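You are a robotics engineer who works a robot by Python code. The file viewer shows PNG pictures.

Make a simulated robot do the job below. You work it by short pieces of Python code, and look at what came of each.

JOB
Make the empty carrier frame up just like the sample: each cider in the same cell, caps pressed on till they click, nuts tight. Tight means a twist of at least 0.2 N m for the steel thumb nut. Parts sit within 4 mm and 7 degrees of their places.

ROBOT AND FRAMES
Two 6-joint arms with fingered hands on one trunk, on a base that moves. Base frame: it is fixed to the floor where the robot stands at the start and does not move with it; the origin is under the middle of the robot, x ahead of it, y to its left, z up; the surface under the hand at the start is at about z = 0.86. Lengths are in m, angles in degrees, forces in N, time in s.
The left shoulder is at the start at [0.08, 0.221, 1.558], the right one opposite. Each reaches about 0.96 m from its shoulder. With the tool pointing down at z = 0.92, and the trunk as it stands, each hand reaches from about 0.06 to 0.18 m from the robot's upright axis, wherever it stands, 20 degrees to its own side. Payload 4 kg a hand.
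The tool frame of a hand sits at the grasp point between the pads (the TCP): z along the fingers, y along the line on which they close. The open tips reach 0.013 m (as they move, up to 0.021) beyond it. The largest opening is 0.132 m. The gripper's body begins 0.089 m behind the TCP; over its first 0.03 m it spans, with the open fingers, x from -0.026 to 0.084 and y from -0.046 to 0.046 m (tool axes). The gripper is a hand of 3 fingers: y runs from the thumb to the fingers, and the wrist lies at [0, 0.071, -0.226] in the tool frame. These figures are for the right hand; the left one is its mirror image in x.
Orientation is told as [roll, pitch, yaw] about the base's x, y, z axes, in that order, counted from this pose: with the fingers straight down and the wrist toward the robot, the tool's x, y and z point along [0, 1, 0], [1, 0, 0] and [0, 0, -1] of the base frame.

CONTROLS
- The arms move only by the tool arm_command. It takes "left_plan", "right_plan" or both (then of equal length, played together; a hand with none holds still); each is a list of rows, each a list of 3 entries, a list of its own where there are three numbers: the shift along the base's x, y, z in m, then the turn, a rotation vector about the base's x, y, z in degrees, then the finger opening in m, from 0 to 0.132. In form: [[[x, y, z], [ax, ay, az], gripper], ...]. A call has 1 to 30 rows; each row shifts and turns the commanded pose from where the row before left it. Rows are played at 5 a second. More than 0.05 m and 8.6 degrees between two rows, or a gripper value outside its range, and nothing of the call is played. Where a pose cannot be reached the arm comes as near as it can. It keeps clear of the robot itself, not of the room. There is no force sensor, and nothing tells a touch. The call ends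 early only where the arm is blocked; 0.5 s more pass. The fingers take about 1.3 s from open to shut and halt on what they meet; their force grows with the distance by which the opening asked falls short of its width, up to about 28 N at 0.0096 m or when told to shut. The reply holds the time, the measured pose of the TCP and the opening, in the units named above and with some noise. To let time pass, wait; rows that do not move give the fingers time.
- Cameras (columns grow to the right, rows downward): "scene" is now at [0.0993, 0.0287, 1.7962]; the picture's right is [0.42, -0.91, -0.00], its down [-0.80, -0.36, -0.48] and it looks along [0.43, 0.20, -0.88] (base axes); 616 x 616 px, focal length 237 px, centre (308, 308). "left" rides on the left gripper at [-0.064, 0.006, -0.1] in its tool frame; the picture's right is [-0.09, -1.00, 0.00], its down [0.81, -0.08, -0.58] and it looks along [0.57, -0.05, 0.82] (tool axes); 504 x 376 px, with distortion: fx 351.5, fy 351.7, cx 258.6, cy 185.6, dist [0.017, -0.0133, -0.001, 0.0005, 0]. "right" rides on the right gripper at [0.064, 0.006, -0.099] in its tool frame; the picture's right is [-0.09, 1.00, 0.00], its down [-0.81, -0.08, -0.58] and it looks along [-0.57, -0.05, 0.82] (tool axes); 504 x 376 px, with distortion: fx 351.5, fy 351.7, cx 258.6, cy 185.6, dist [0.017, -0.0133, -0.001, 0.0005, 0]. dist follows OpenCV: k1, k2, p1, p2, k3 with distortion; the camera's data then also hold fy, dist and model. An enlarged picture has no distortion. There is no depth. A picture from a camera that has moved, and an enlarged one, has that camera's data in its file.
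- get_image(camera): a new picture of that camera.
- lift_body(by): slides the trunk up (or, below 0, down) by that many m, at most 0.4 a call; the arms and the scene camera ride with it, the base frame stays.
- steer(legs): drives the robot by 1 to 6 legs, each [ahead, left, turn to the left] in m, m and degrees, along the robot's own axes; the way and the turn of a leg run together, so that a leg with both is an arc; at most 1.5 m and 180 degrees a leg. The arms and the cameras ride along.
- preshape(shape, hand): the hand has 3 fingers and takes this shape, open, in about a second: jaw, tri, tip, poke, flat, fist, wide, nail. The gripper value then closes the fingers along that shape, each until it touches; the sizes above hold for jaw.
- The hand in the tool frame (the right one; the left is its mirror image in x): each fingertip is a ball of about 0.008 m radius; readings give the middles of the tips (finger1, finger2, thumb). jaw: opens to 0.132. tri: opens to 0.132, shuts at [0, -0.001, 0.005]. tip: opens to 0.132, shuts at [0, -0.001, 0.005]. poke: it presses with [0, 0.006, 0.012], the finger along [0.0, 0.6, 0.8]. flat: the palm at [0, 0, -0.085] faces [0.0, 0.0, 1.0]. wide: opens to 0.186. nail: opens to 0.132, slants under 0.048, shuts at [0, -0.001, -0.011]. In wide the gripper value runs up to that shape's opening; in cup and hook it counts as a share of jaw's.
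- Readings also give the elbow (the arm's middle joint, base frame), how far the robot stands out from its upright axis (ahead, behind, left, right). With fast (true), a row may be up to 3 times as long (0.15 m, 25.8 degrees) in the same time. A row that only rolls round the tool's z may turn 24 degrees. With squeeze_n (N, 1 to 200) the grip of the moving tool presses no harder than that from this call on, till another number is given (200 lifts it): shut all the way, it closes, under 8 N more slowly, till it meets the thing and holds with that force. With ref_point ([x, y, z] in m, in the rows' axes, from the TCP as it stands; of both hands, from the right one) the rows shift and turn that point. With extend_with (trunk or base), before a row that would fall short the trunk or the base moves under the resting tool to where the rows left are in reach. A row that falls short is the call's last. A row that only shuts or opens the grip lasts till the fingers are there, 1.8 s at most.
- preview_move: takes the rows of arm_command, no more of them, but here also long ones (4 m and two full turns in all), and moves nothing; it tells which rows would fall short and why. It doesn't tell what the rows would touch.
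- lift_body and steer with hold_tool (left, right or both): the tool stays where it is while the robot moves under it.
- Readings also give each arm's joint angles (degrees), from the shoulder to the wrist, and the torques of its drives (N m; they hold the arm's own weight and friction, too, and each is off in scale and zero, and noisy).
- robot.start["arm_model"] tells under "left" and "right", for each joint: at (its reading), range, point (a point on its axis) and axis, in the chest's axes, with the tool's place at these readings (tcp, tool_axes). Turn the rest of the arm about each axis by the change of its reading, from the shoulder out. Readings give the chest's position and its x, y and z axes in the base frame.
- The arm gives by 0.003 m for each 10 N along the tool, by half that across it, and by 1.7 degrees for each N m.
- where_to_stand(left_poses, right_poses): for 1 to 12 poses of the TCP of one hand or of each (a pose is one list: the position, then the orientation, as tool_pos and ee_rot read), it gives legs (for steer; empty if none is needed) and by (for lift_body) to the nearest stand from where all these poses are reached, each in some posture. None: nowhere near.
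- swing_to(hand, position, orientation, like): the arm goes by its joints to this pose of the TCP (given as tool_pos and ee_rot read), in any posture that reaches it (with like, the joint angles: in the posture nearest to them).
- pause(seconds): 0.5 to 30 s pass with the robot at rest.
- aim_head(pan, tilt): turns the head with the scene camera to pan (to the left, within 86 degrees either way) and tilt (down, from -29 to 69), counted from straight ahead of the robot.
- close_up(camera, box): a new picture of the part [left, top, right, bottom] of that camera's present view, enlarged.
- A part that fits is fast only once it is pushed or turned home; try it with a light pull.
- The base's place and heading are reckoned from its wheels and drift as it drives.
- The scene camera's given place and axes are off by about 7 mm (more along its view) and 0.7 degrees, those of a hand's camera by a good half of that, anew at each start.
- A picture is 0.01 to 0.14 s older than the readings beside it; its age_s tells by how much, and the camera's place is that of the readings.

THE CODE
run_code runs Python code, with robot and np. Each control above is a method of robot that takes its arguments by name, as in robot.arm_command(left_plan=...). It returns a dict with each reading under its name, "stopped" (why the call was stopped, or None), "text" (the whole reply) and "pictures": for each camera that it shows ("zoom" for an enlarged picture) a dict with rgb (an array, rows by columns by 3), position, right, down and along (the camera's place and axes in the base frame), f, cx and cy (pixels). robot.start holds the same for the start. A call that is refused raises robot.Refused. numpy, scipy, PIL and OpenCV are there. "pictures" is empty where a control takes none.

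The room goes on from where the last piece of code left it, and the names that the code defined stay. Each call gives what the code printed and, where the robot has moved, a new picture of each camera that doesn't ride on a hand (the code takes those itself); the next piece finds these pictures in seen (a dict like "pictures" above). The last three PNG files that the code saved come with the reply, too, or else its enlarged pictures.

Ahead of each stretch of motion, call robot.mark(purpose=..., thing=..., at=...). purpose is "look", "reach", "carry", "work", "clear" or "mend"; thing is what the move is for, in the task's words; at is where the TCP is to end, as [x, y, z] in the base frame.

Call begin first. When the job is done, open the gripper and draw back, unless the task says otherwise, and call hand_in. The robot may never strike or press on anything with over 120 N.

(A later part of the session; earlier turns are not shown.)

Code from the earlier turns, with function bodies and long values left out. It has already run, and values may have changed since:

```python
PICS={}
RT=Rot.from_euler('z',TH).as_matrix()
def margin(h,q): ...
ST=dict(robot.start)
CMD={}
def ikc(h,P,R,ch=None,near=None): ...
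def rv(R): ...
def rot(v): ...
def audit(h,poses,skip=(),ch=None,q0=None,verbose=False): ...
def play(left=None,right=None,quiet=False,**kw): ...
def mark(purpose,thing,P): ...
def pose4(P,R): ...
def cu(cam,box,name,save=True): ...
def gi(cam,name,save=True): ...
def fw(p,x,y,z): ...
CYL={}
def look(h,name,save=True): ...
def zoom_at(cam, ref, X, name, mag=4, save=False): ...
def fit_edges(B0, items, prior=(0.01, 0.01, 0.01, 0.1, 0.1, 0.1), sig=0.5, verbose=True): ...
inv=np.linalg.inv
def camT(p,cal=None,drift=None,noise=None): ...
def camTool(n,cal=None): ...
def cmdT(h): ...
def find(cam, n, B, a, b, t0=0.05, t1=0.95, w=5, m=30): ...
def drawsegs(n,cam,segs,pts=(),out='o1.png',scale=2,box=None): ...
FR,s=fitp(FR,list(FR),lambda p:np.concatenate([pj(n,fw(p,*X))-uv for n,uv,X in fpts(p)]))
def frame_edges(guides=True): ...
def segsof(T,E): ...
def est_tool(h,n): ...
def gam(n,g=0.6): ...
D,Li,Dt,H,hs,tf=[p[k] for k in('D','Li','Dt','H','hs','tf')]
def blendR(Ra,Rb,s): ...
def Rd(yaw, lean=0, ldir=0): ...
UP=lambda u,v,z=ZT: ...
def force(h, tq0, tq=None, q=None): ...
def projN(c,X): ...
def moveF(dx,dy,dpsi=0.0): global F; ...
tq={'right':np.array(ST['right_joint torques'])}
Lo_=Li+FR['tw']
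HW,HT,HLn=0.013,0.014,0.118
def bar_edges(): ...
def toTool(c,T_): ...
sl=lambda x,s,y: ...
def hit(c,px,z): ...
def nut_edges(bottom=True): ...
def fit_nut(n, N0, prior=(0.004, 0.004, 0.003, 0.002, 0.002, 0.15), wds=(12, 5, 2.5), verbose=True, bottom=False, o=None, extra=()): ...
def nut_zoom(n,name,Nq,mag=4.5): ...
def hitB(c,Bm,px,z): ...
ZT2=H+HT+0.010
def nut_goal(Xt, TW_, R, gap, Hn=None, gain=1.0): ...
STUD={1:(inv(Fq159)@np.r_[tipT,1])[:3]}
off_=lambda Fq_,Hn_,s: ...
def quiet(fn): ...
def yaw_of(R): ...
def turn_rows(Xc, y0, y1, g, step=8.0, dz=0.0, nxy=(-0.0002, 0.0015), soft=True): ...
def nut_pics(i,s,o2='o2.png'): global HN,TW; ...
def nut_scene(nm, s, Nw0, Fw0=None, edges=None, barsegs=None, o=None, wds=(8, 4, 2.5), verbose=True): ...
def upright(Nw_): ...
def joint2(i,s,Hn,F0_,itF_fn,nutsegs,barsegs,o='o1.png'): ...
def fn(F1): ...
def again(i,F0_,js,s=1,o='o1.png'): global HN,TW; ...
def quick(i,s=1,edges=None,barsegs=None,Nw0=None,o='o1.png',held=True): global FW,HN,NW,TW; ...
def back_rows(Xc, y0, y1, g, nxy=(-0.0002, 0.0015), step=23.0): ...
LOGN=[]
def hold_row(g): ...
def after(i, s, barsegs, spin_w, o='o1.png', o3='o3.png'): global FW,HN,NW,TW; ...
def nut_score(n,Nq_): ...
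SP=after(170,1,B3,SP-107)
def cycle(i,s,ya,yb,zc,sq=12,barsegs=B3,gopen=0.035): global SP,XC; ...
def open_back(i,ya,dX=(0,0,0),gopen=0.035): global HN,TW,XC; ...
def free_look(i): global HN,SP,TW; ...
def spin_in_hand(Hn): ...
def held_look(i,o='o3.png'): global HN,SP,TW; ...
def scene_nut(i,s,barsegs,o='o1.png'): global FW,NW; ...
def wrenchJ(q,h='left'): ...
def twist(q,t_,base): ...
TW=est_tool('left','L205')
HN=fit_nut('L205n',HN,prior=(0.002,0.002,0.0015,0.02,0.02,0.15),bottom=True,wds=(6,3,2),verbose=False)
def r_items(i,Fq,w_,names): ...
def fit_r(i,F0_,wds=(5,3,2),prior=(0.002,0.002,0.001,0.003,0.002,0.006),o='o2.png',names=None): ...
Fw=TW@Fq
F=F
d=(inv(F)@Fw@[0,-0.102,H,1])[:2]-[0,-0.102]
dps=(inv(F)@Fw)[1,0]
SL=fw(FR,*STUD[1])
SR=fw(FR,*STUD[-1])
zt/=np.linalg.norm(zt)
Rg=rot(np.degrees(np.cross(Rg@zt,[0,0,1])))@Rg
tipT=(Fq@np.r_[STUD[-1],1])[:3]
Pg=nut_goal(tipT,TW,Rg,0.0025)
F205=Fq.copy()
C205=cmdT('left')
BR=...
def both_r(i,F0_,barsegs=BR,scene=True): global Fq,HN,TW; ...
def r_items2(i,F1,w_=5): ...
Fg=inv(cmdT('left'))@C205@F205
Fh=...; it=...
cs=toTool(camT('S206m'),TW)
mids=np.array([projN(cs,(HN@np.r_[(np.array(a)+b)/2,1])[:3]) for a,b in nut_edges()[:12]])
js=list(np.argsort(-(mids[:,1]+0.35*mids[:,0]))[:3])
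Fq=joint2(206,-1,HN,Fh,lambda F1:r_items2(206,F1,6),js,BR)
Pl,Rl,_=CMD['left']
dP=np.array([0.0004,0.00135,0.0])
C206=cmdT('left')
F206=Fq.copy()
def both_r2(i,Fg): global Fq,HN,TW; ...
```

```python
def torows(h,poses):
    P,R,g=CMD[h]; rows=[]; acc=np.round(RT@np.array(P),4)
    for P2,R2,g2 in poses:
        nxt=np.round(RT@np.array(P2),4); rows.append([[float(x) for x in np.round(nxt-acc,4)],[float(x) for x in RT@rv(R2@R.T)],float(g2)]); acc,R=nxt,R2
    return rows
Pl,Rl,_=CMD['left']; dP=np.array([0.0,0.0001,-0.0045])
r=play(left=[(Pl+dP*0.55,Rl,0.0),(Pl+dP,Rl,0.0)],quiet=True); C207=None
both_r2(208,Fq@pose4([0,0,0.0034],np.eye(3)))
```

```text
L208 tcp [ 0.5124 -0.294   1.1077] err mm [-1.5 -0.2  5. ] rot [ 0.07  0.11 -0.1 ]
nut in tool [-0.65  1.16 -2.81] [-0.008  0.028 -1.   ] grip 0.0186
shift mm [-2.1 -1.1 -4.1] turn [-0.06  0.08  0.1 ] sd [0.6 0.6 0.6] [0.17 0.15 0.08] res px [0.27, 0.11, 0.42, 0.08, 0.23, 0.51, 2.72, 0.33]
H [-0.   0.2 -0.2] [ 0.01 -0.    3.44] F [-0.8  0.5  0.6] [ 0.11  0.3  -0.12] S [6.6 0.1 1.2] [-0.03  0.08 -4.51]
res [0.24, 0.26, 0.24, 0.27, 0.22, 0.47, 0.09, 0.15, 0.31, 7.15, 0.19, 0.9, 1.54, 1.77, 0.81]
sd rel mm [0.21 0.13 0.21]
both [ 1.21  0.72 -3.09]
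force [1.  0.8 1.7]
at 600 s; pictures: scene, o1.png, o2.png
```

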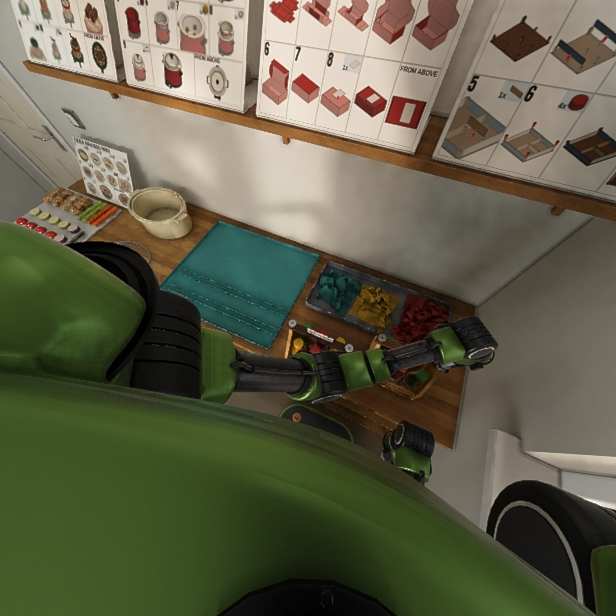

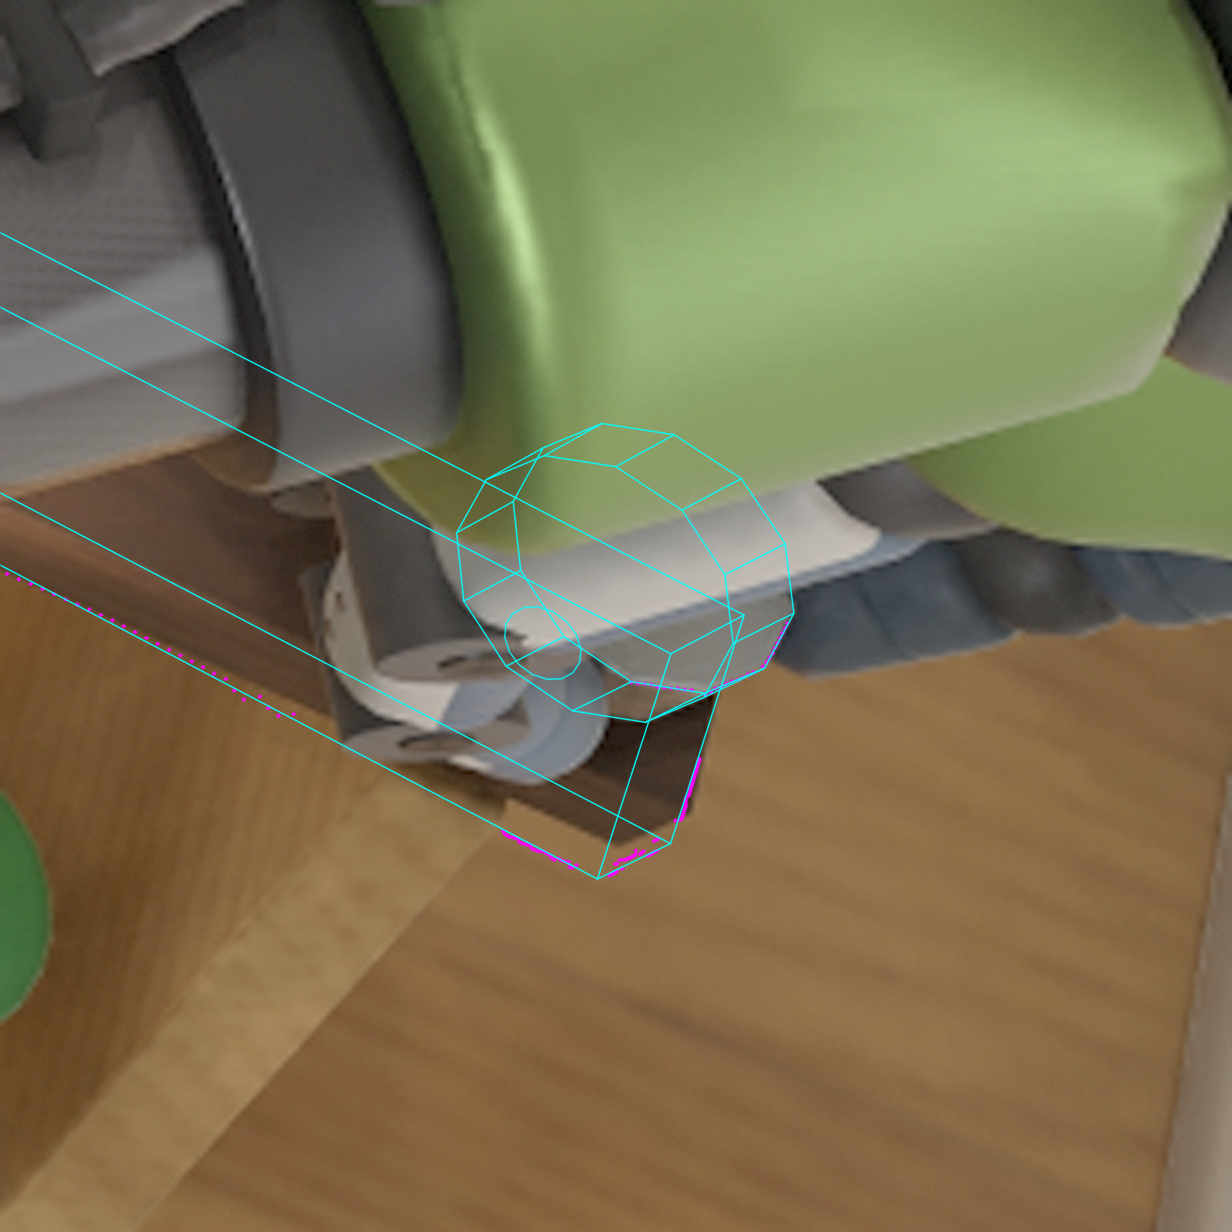

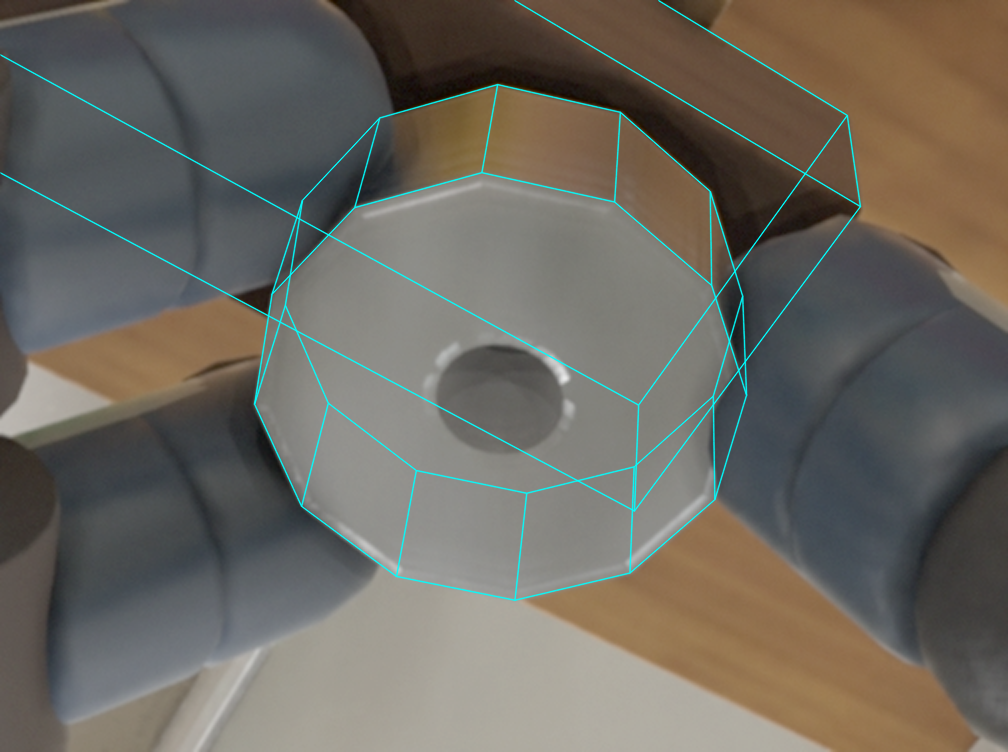

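```python
Pl,Rl,_=CMD['left']; Xa=Pl+Rl@(HN@[0,0,-0.008,1])[:3]; XC=np.r_[Xa[:2]+[0.0003,0.0003],Pl[2]]; print(XC)
w_=np.ones(14); w_[0]=w_[-1]=0.5; s_=np.cumsum(w_)/w_.sum()
pl=[(Xa+rot([0,0,-107*t_])@(Pl-Xa)+np.array([0.0003,0.0003,-0.0008])*min(1,4*t_),rot([0,0,-107*t_])@Rl,0.0) for t_ in s_]
q=audit('left',pl,skip=('frame','bar')); r=play(left=pl)
lag=held_look(209); gi('scene','S209',False); zoom_at('scene','S209',SR+[-0.004,0,0.005],'S209m',mag=30)
drawsegs(gam('S209m',0.6),camT('S209m'),segsof(F@UP(0,0,H),bar_edges())+segsof(TW@HN,nut_edges()[:12])+segsof(F,frame_edges(False)),out='o1.png',scale=2);
```

```text
[ 0.5143 -0.2923  1.1027]
left 14 rows; joint margin (np.float64(3.7), 13) max dq 9.1 clear ((0.051, 'pBRn', 24), 13) q end [ -49.   48.    0.   43.   34. -111.   62.]
left P [ 0.5119 -0.2924  1.1073] rpy [-1.  -1.5  6.1] err mm [-1.3 -0.7  5.4] rot [-0.4  0.1  0.1] grip 0.0188 q [-49.4, 47.4, 0.0, 45.9, 34.4, -112.5, 63.3] tq [0.72, 15.76, 0.2, 5.03, -0.32, -0.49, 0.26]
209 yaw 6.1 nut lagged 1.9 in tool [-0.7  0.3 -3.7] grip 0.0188 [[-0.0119, 0.0155, 0.004], [0.0118, 0.014, 0.0037], [0.0, -0.017, 0.0033]] tq [0.72, 15.76, 0.2, 5.03, -0.32, -0.49, 0.26]
at 603 s; pictures: scene, o3.png, o1.png
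```

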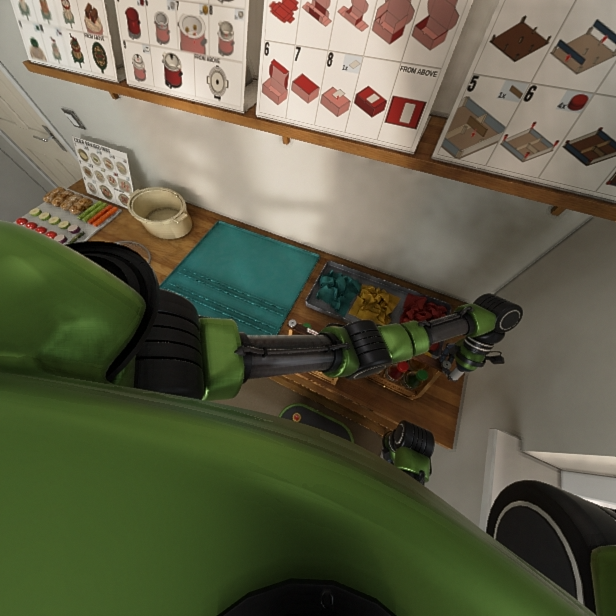

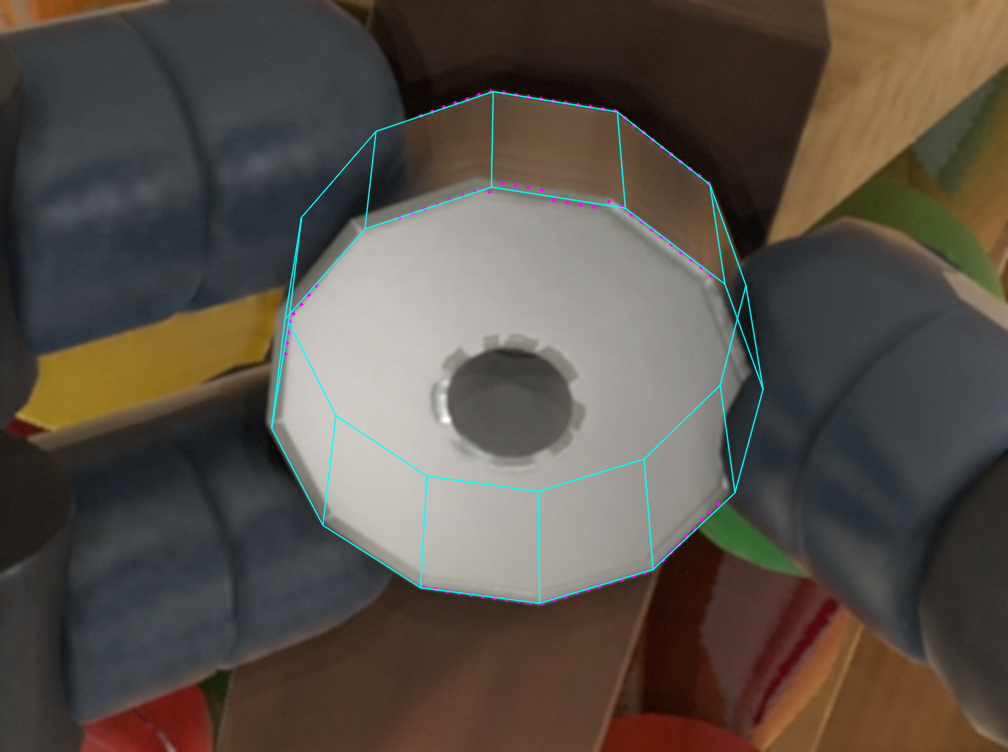

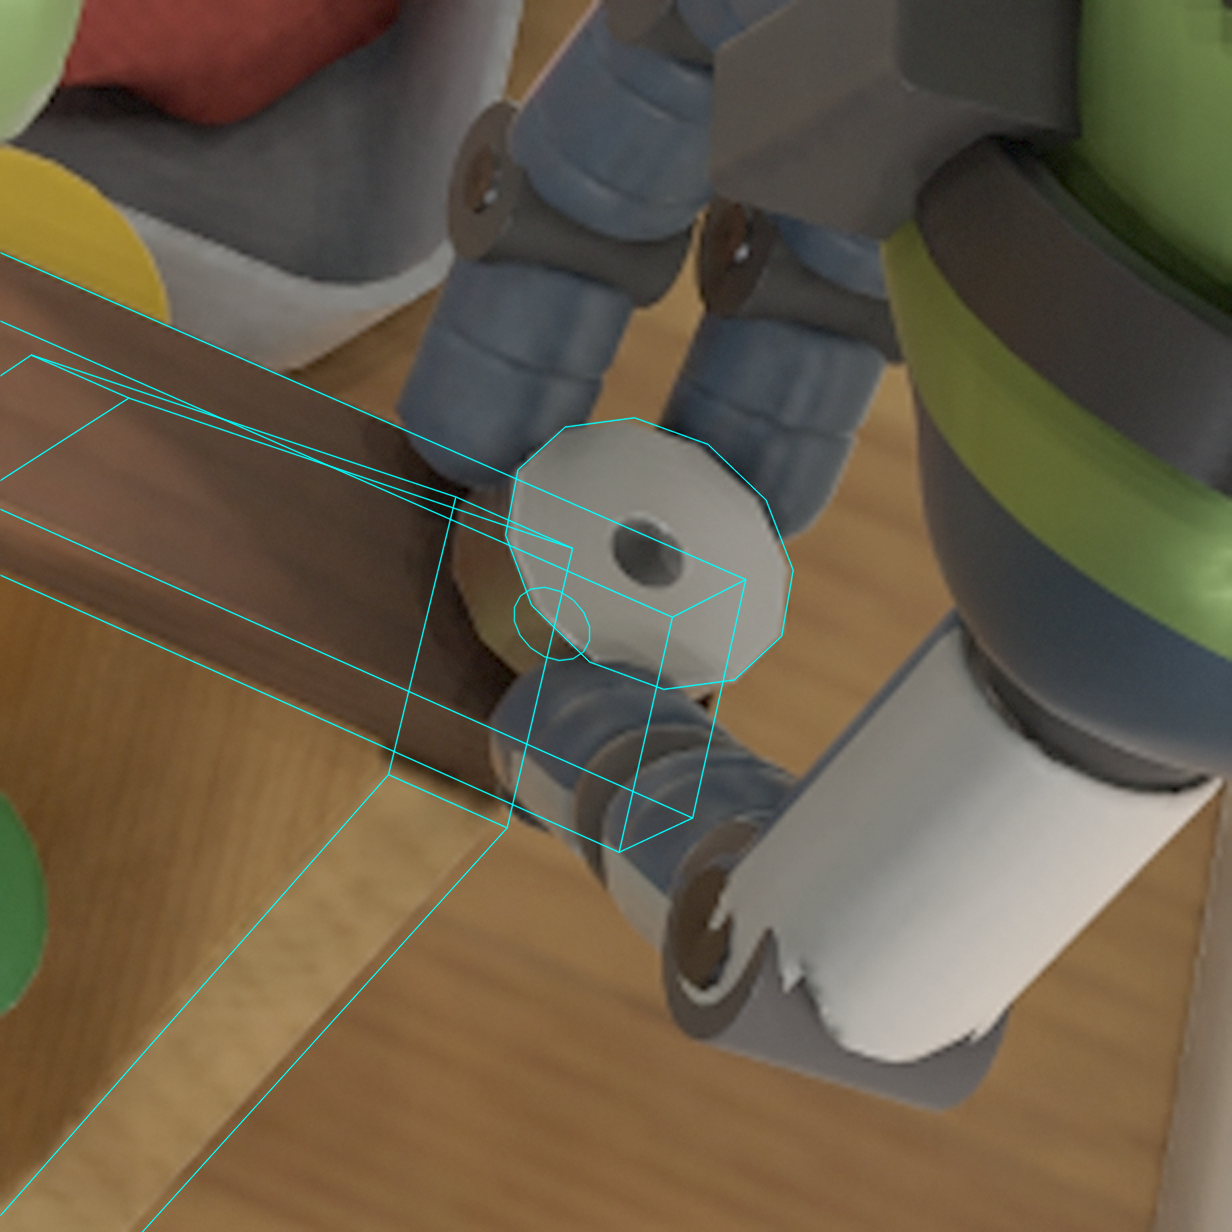

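```python
B4=[((-HW,-0.088,H),(-HW,-0.055,H)),((HW,-0.078,H+HT),(HW,-0.05,H+HT)),(sl(-0.018,-1,Lo_),sl(-0.04,-1,Lo_))]
NW=upright(TW@HN); hg=scene_nut(209,-1,B4); LOGN.append((209,hg,0))
Pl,Rl,_=CMD['left']; XC[2]=Pl[2]+0.0035; P0=XC-Rd(6)@np.array([-0.0002,0.0015,0])
pl=[hold_row(0.035),(P0,Rd(6),0.035)]; n=5; pl+=[(P0,Rd(y_),0.035) for y_ in np.linspace(6,108,n+1)[1:]]+[(XC-Rd(113)@np.array([-0.0002,0.0015,0]),Rd(113),0.035)]
r=play(left=pl,quiet=True); print(r['stopped']); free_look(210);
```

```text
S209m off the axis sideways -0.86 mm; gap to the bar if on the axis 4.44 mm; spin -130.0 res [0.1, 0.2, 0.2, 0.2, 0.2, 0.2, 0.8] bar shift [0.9 1.2] 0.77
None
L210 tcp [ 0.515  -0.2939  1.1084] err mm [ 0.3 -0.2  3. ] rot [-0.    0.16  0.31]
shift mm [ 0.5  0.6 -1.1] turn [0.08 0.24 1.36] sd [0.  0.  0.1] [0.13 0.12 0.24] res px [0.99, 1.65, 0.42, 0.1, 0.12, 1.94, 0.2, 0.27, 0.27, 0.26, 1.99, 1.24, 0.13, 0.1, 0.12, 0.12]
nut in tool [0.25 0.78 0.07] world [ 0.514  -0.2936  1.1085] spin change 1.4 tq [-0.23, 14.53, 0.25, 7.21, 0.14, 0.24, 0.0]
at 606 s; pictures: scene, o1.png
```

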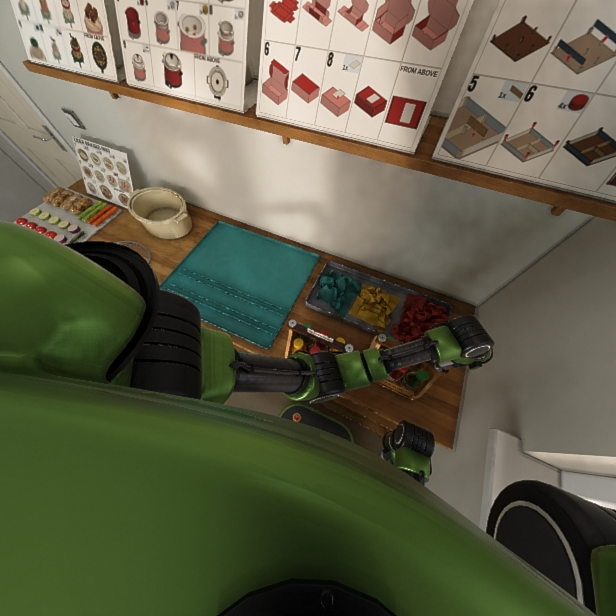

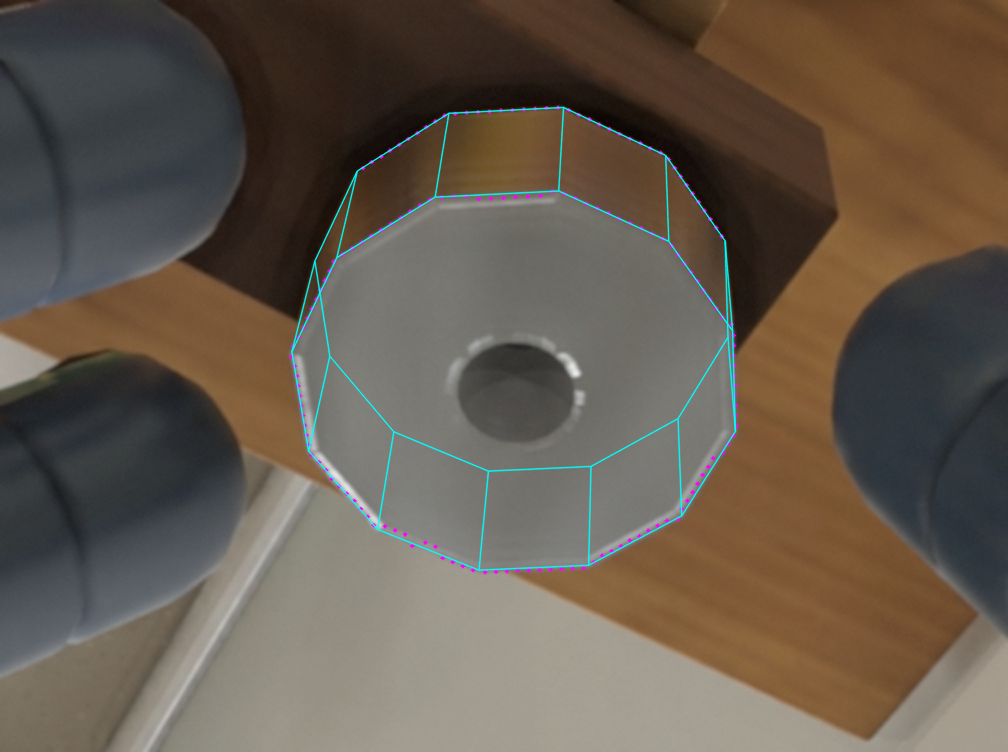

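```python
XC=XC+[0.0002,-0.0005,-0.0005]; zc=XC[2]; HN[2,3]=-0.001; HN[:2,3]=[-0.0002,0.0015]; P0=XC-Rd(113)@np.array([-0.0002,0.0015,0])
r=play(left=[(P0,Rd(113),0.035),(P0,Rd(113),0.0)]+turn_rows(XC,113,6,0.0,step=8.4,dz=-0.0003),squeeze_n=12,quiet=True); SP=after(211,-1,B4,SP-107); zc-=0.0003
for i in range(212,216):
    g0=LOGN[-1][1]; _,hg,lag=cycle(i,-1,113,6,zc,barsegs=B4); zc-=0.00029
    if not(0.0001<g0-hg<0.0007) or abs(lag)>12: print('check'); break
```

```text
S211m off the axis sideways -0.88 mm; gap to the bar if on the axis 4.14 mm; spin 120.7 res [0.2, 0.3, 0.2, 0.2, 0.2, 0.2, 0.2] bar shift [0.9 1.2] 0.75
nut in tool [ 0.3  0.8 -1.7] lag behind the hand (mod 30) -2.0 grip 0.0185 err [ 0.1 -1.2  3.1] [-0.41  0.03 -0.  ] tq [0.73, 17.86, 0.3, 5.94, -0.06, -0.39, 0.12]
clock 617.4 None 22
S212m off the axis sideways -0.82 mm; gap to the bar if on the axis 3.89 mm; spin 17.2 res [0.2, 0.2, 0.6, 0.2, 0.2, 0.2] bar shift [0.8 1.2] 0.69
nut in tool [-0.3  1.3 -2. ] lag behind the hand (mod 30) 3.8 grip 0.0186 err [-0.9 -0.4  3.4] [0.08 0.01 0.29] tq [1.14, 19.02, 0.28, 6.54, 0.41, -0.39, 0.18]
clock 624.3 None 22
S213m off the axis sideways -0.85 mm; gap to the bar if on the axis 3.59 mm; spin -83.5 res [0.2, 0.2, 0.2, 0.4, 0.3, 0.1] bar shift [0.9 1.2] 0.76
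nut in tool [-0.3  1.2 -1.8] lag behind the hand (mod 30) 6.5 grip 0.0165 err [-1.7 -0.5  3.4] [-0.29 -0.02  0.03] tq [1.25, 19.55, 0.05, 6.81, 0.04, -0.36, 0.07]
clock 631.0 None 22
S214m off the axis sideways -0.89 mm; gap to the bar if on the axis 3.22 mm; spin 177.0 res [1.0, 0.2, 0.2, 0.3, 0.2, 0.3, 0.4] bar shift [0.9 1.2] 0.77
nut in tool [-0.5  1.2 -2.3] lag behind the hand (mod 30) 6.5 grip 0.0188 err [-0.8  0.1  2.5] [-0.14  0.15  0.07] tq [-0.51, 18.57, 0.1, 6.19, 0.34, -0.32, 0.09]
clock 637.7 None 22
S215m off the axis sideways -0.88 mm; gap to the bar if on the axis 2.95 mm; spin 70.0 res [0.2, 0.3, 0.5, 0.4, 0.2, 0.2, 0.2] bar shift [0.9 1.2] 0.74
nut in tool [-0.6  1.  -1.5] lag behind the hand (mod 30) 1.1 grip 0.0179 err [-1.1 -0.5  3.7] [-0.15 -0.12  0.45] tq [1.0, 18.56, 0.22, 6.88, 0.17, -0.29, 0.06]
at 638 s; pictures: scene, o3.png, o1.png
```

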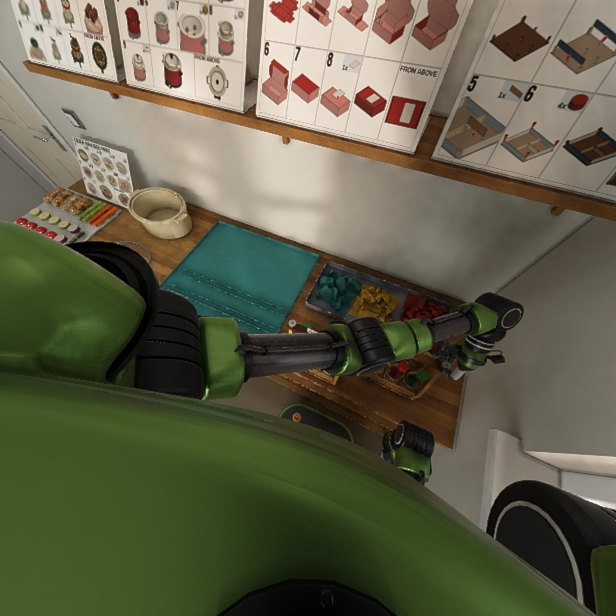

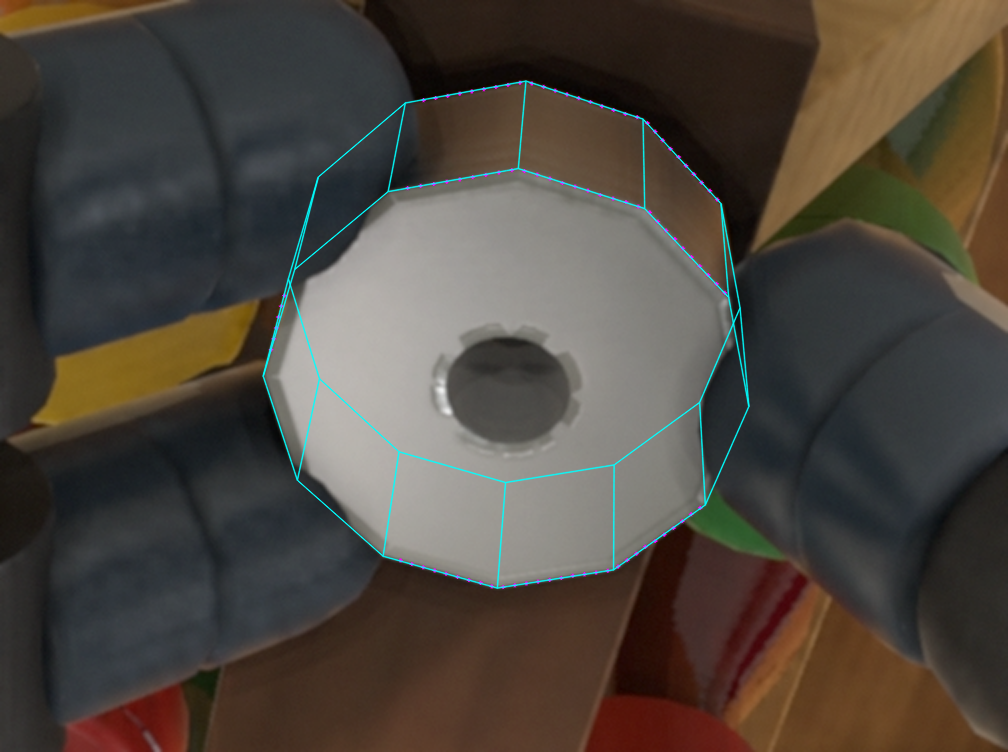

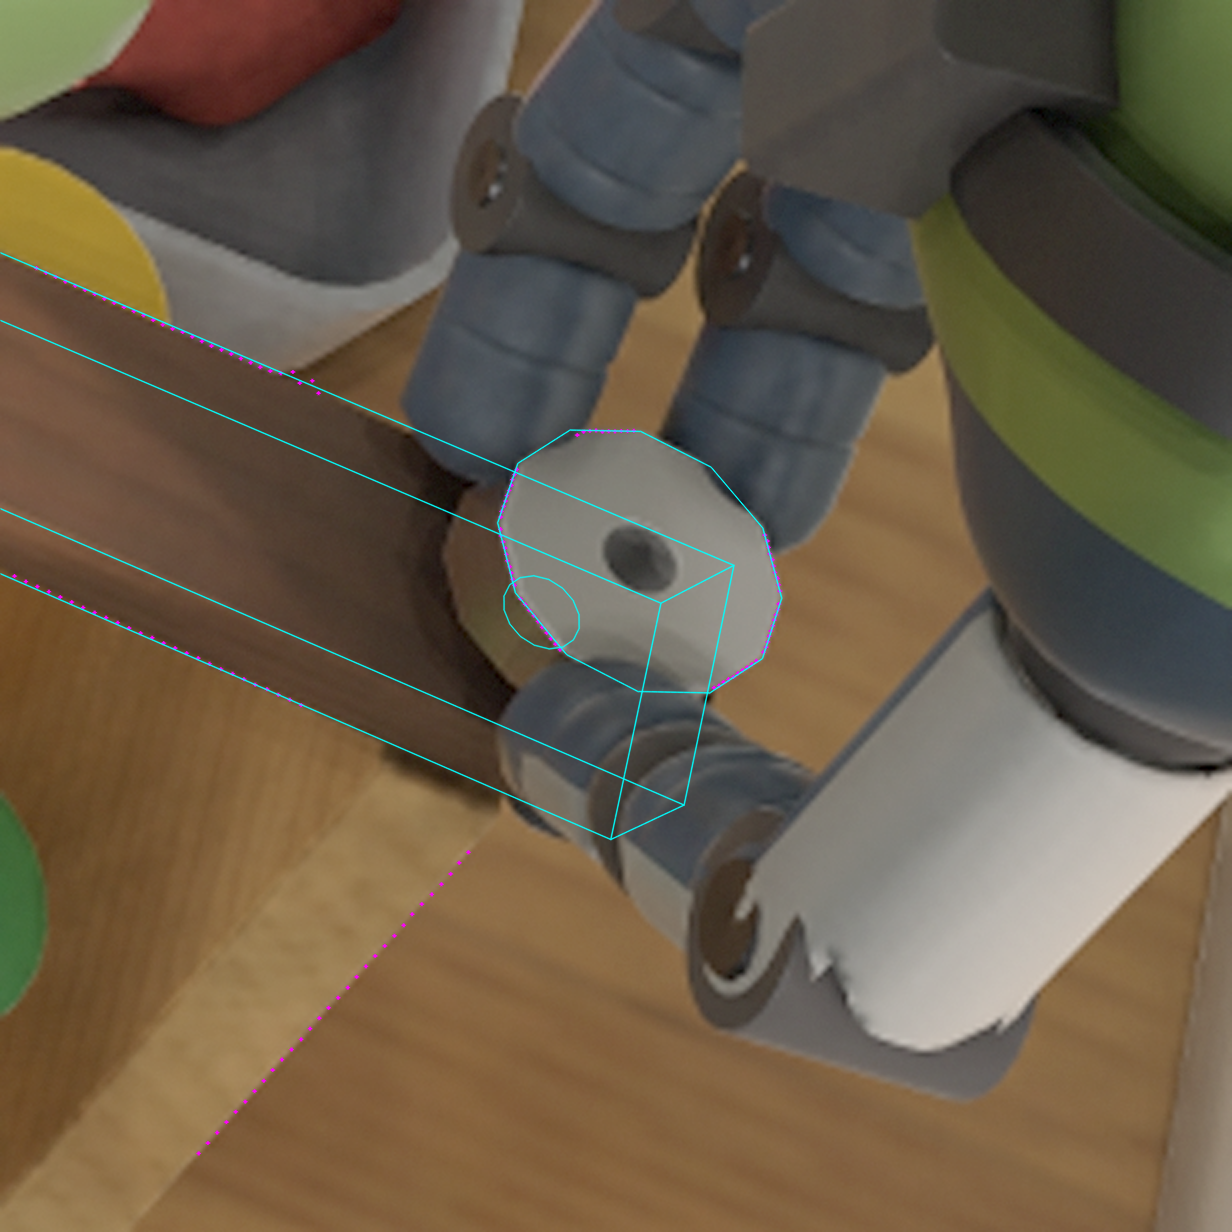

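```python
zc+=0.0003
for i in range(216,223):
    g0=LOGN[-1][1]; _,hg,lag=cycle(i,-1,113,6,zc,barsegs=B4); zc-=0.00027
    if not(0.00013<g0-hg<0.0007) or abs(lag)>12: print('check'); break
```

```text
clock 644.4 None 22
S216m off the axis sideways -0.93 mm; gap to the bar if on the axis 2.63 mm; spin -31.6 res [0.2, 0.2, 0.2, 0.6, 0.3, 0.2] bar shift [1.  1.2] 0.8
nut in tool [-0.2  1.3 -1.5] lag behind the hand (mod 30) 5.5 grip 0.019 err [-1.5 -0.8  3.3] [-0.31  0.16  0.09] tq [0.61, 17.82, 0.26, 6.21, -0.04, -0.31, 0.05]
clock 651.4 None 22
S217m off the axis sideways -0.85 mm; gap to the bar if on the axis 2.42 mm; spin -130.7 res [0.3, 0.2, 0.2, 0.0, 0.2, 0.2, 0.7] bar shift [0.9 1.2] 0.77
nut in tool [ 0.4  1.6 -1.6] lag behind the hand (mod 30) 7.5 grip 0.0178 err [-0.4 -1.2  3. ] [-0.36  0.14 -0.18] tq [3.04, 18.02, -0.04, 6.08, -0.5, -0.41, 0.18]
clock 658.3 None 22
S218m off the axis sideways -0.90 mm; gap to the bar if on the axis 2.16 mm; spin 119.6 res [0.2, 0.4, 0.4, 0.2, 0.2, 0.1, 0.3] bar shift [1.  1.3] 0.74
nut in tool [-0.4  1.2 -1.6] lag behind the hand (mod 30) -3.1 grip 0.0188 err [-0.4 -0.3  3.5] [-0.05 -0.2   0.04] tq [0.95, 18.22, 0.12, 5.71, -0.06, -0.32, 0.1]
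clock 665.0 None 22
S219m off the axis sideways -0.82 mm; gap to the bar if on the axis 1.90 mm; spin 15.2 res [0.4, 0.2, 0.4, 0.4, 0.2, 0.2] bar shift [0.8 1.2] 0.74
nut in tool [-0.2  0.9 -1.5] lag behind the hand (mod 30) 3.1 grip 0.0172 err [-0.8 -1.   3.8] [0.04 0.01 0.02] tq [0.98, 18.24, -0.12, 6.06, 0.04, -0.4, 0.14]
clock 671.8 None 22
S220m off the axis sideways -0.81 mm; gap to the bar if on the axis 1.64 mm; spin -114.4 res [0.2, 0.2, 0.4, 0.4, 0.4, 0.4] bar shift [0.9 1.2] 0.73
nut in tool [-0.1  1.3 -1.2] lag behind the hand (mod 30) 7.8 grip 0.0184 err [-0.7 -0.8  3.8] [ 0.04 -0.07 -0.04] tq [-0.15, 17.68, 0.12, 5.35, 0.06, -0.52, 0.33]
clock 678.7 None 22
S221m off the axis sideways -0.87 mm; gap to the bar if on the axis 1.24 mm; spin 168.5 res [0.4, 0.4, 0.2, 0.2, 0.3, 0.2, 0.5] bar shift [1.  1.3] 0.77
nut in tool [-0.4  1.  -1.2] lag behind the hand (mod 30) 0.2 grip 0.0193 err [-0.7 -0.4  4.2] [-0.23 -0.03 -0.01] tq [0.94, 18.29, 0.33, 5.82, -0.01, -0.36, 0.12]
clock 685.4 None 22
S222m off the axis sideways -0.83 mm; gap to the bar if on the axis 1.05 mm; spin 63.8 res [0.4, 0.4, 0.2, 0.4, 0.3, 0.2, 0.3] bar shift [0.8 1.3] 0.73
nut in tool [-0.2  1.3 -1.8] lag behind the hand (mod 30) 1.7 grip 0.0173 err [-0.9 -0.9  3.3] [-0.08  0.14  0.11] tq [0.62, 19.05, 0.33, 6.68, 0.24, 0.03, -0.16]
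at 685 s; pictures: scene, o3.png, o1.png
```

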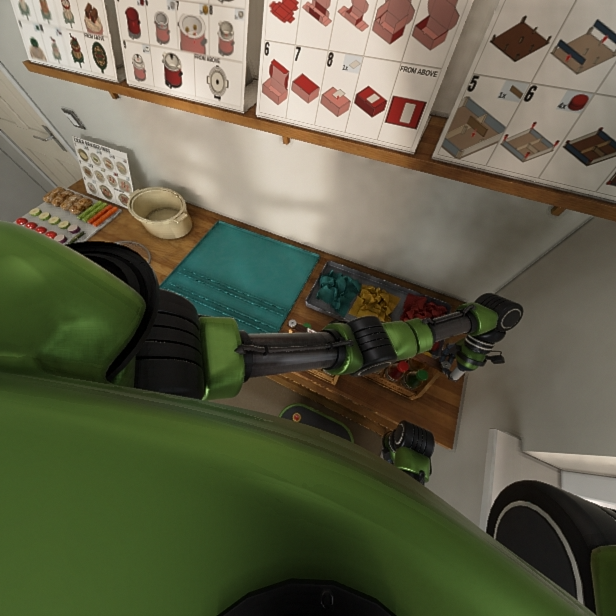

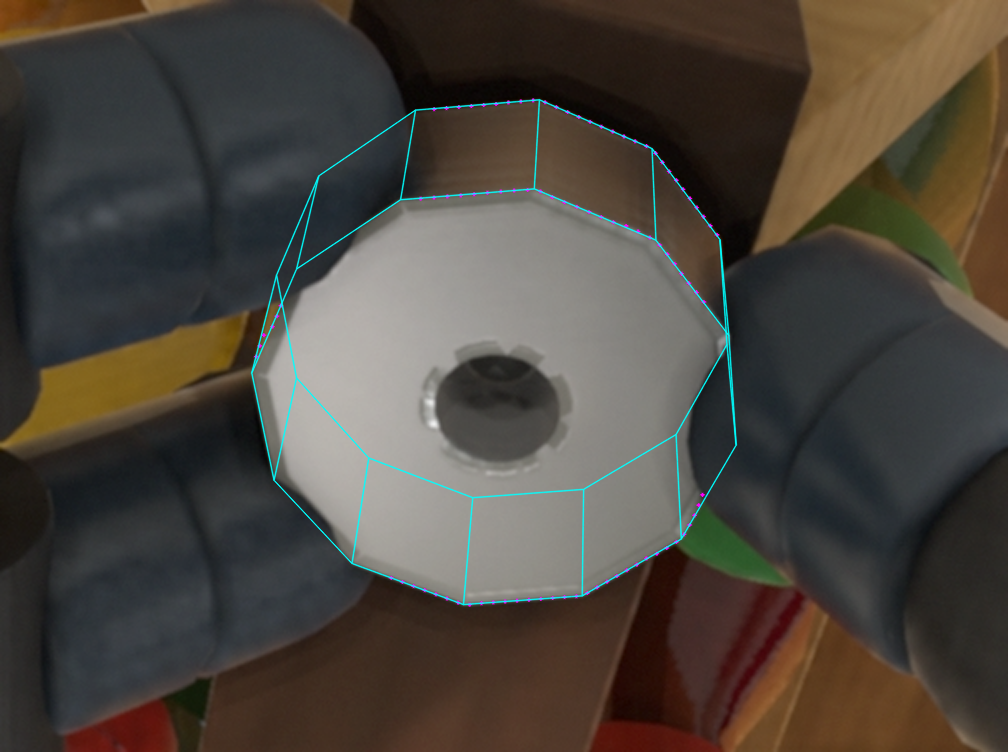

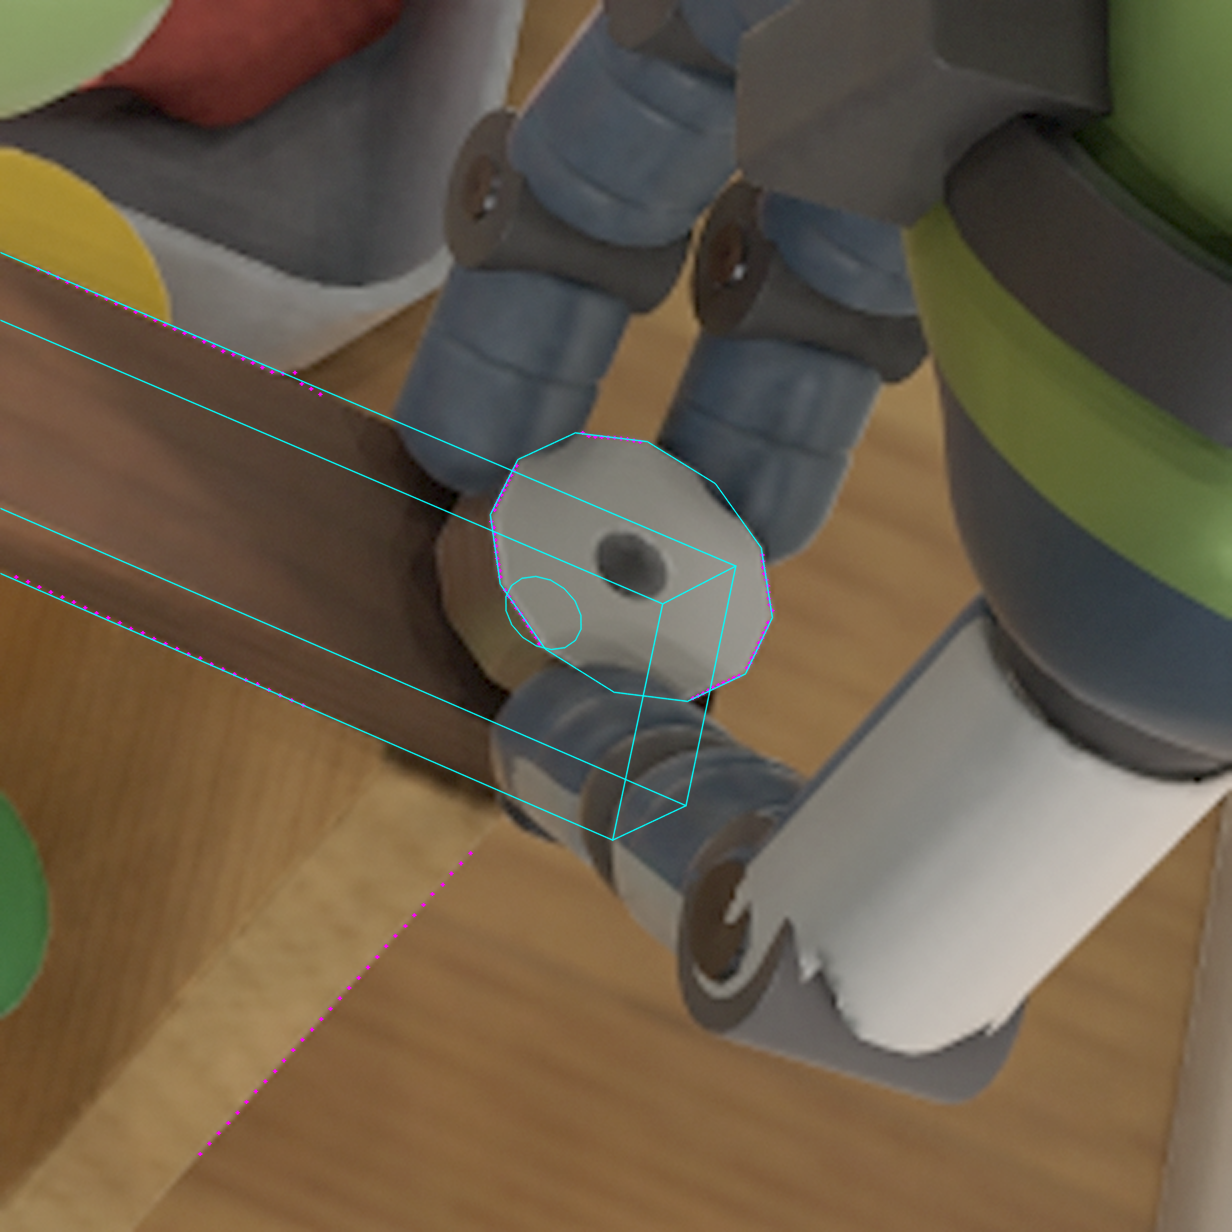

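```python
TQR={i:(np.array(PICS[f'L{i}']['ST']['left_joint angles']),np.array(PICS[f'L{i}']['ST']['left_joint torques'])) for i in range(211,223)}
baseR=np.mean([v_[1] for v_ in TQR.values()],0); print(np.round([twist(*v_,baseR)[0][5] for v_ in TQR.values()],2))
twR=lambda: np.round(twist(np.array(ST['left_joint angles']),np.array(ST['left_joint torques']),baseR)[0],2)
zc+=0.0003; cycle(223,-1,113,6,zc,sq=24,barsegs=B4); print(twR())
```

```text
[-0.04  0.16 -0.05  0.02  0.01 -0.08 -0.03 -0.03  0.01  0.12 -0.01 -0.1 ]
clock 692.3 None 22
S223m off the axis sideways -0.78 mm; gap to the bar if on the axis 0.95 mm; spin -36.1 res [0.1, 0.5, 0.2, 0.3, 0.2] bar shift [1.2 1.4] 0.82
nut in tool [-0.7  1.6 -1.1] lag behind the hand (mod 30) 6.8 grip 0.0172 err [-0.5 -0.1  3.2] [-0.36 -0.11  0.29] tq [1.41, 18.15, 0.16, 6.8, 0.13, -0.22, 0.02]
[ 0.61 -0.21  0.13 -0.05  0.02 -0.  ]
at 692 s; pictures: scene, o3.png, o1.png
```

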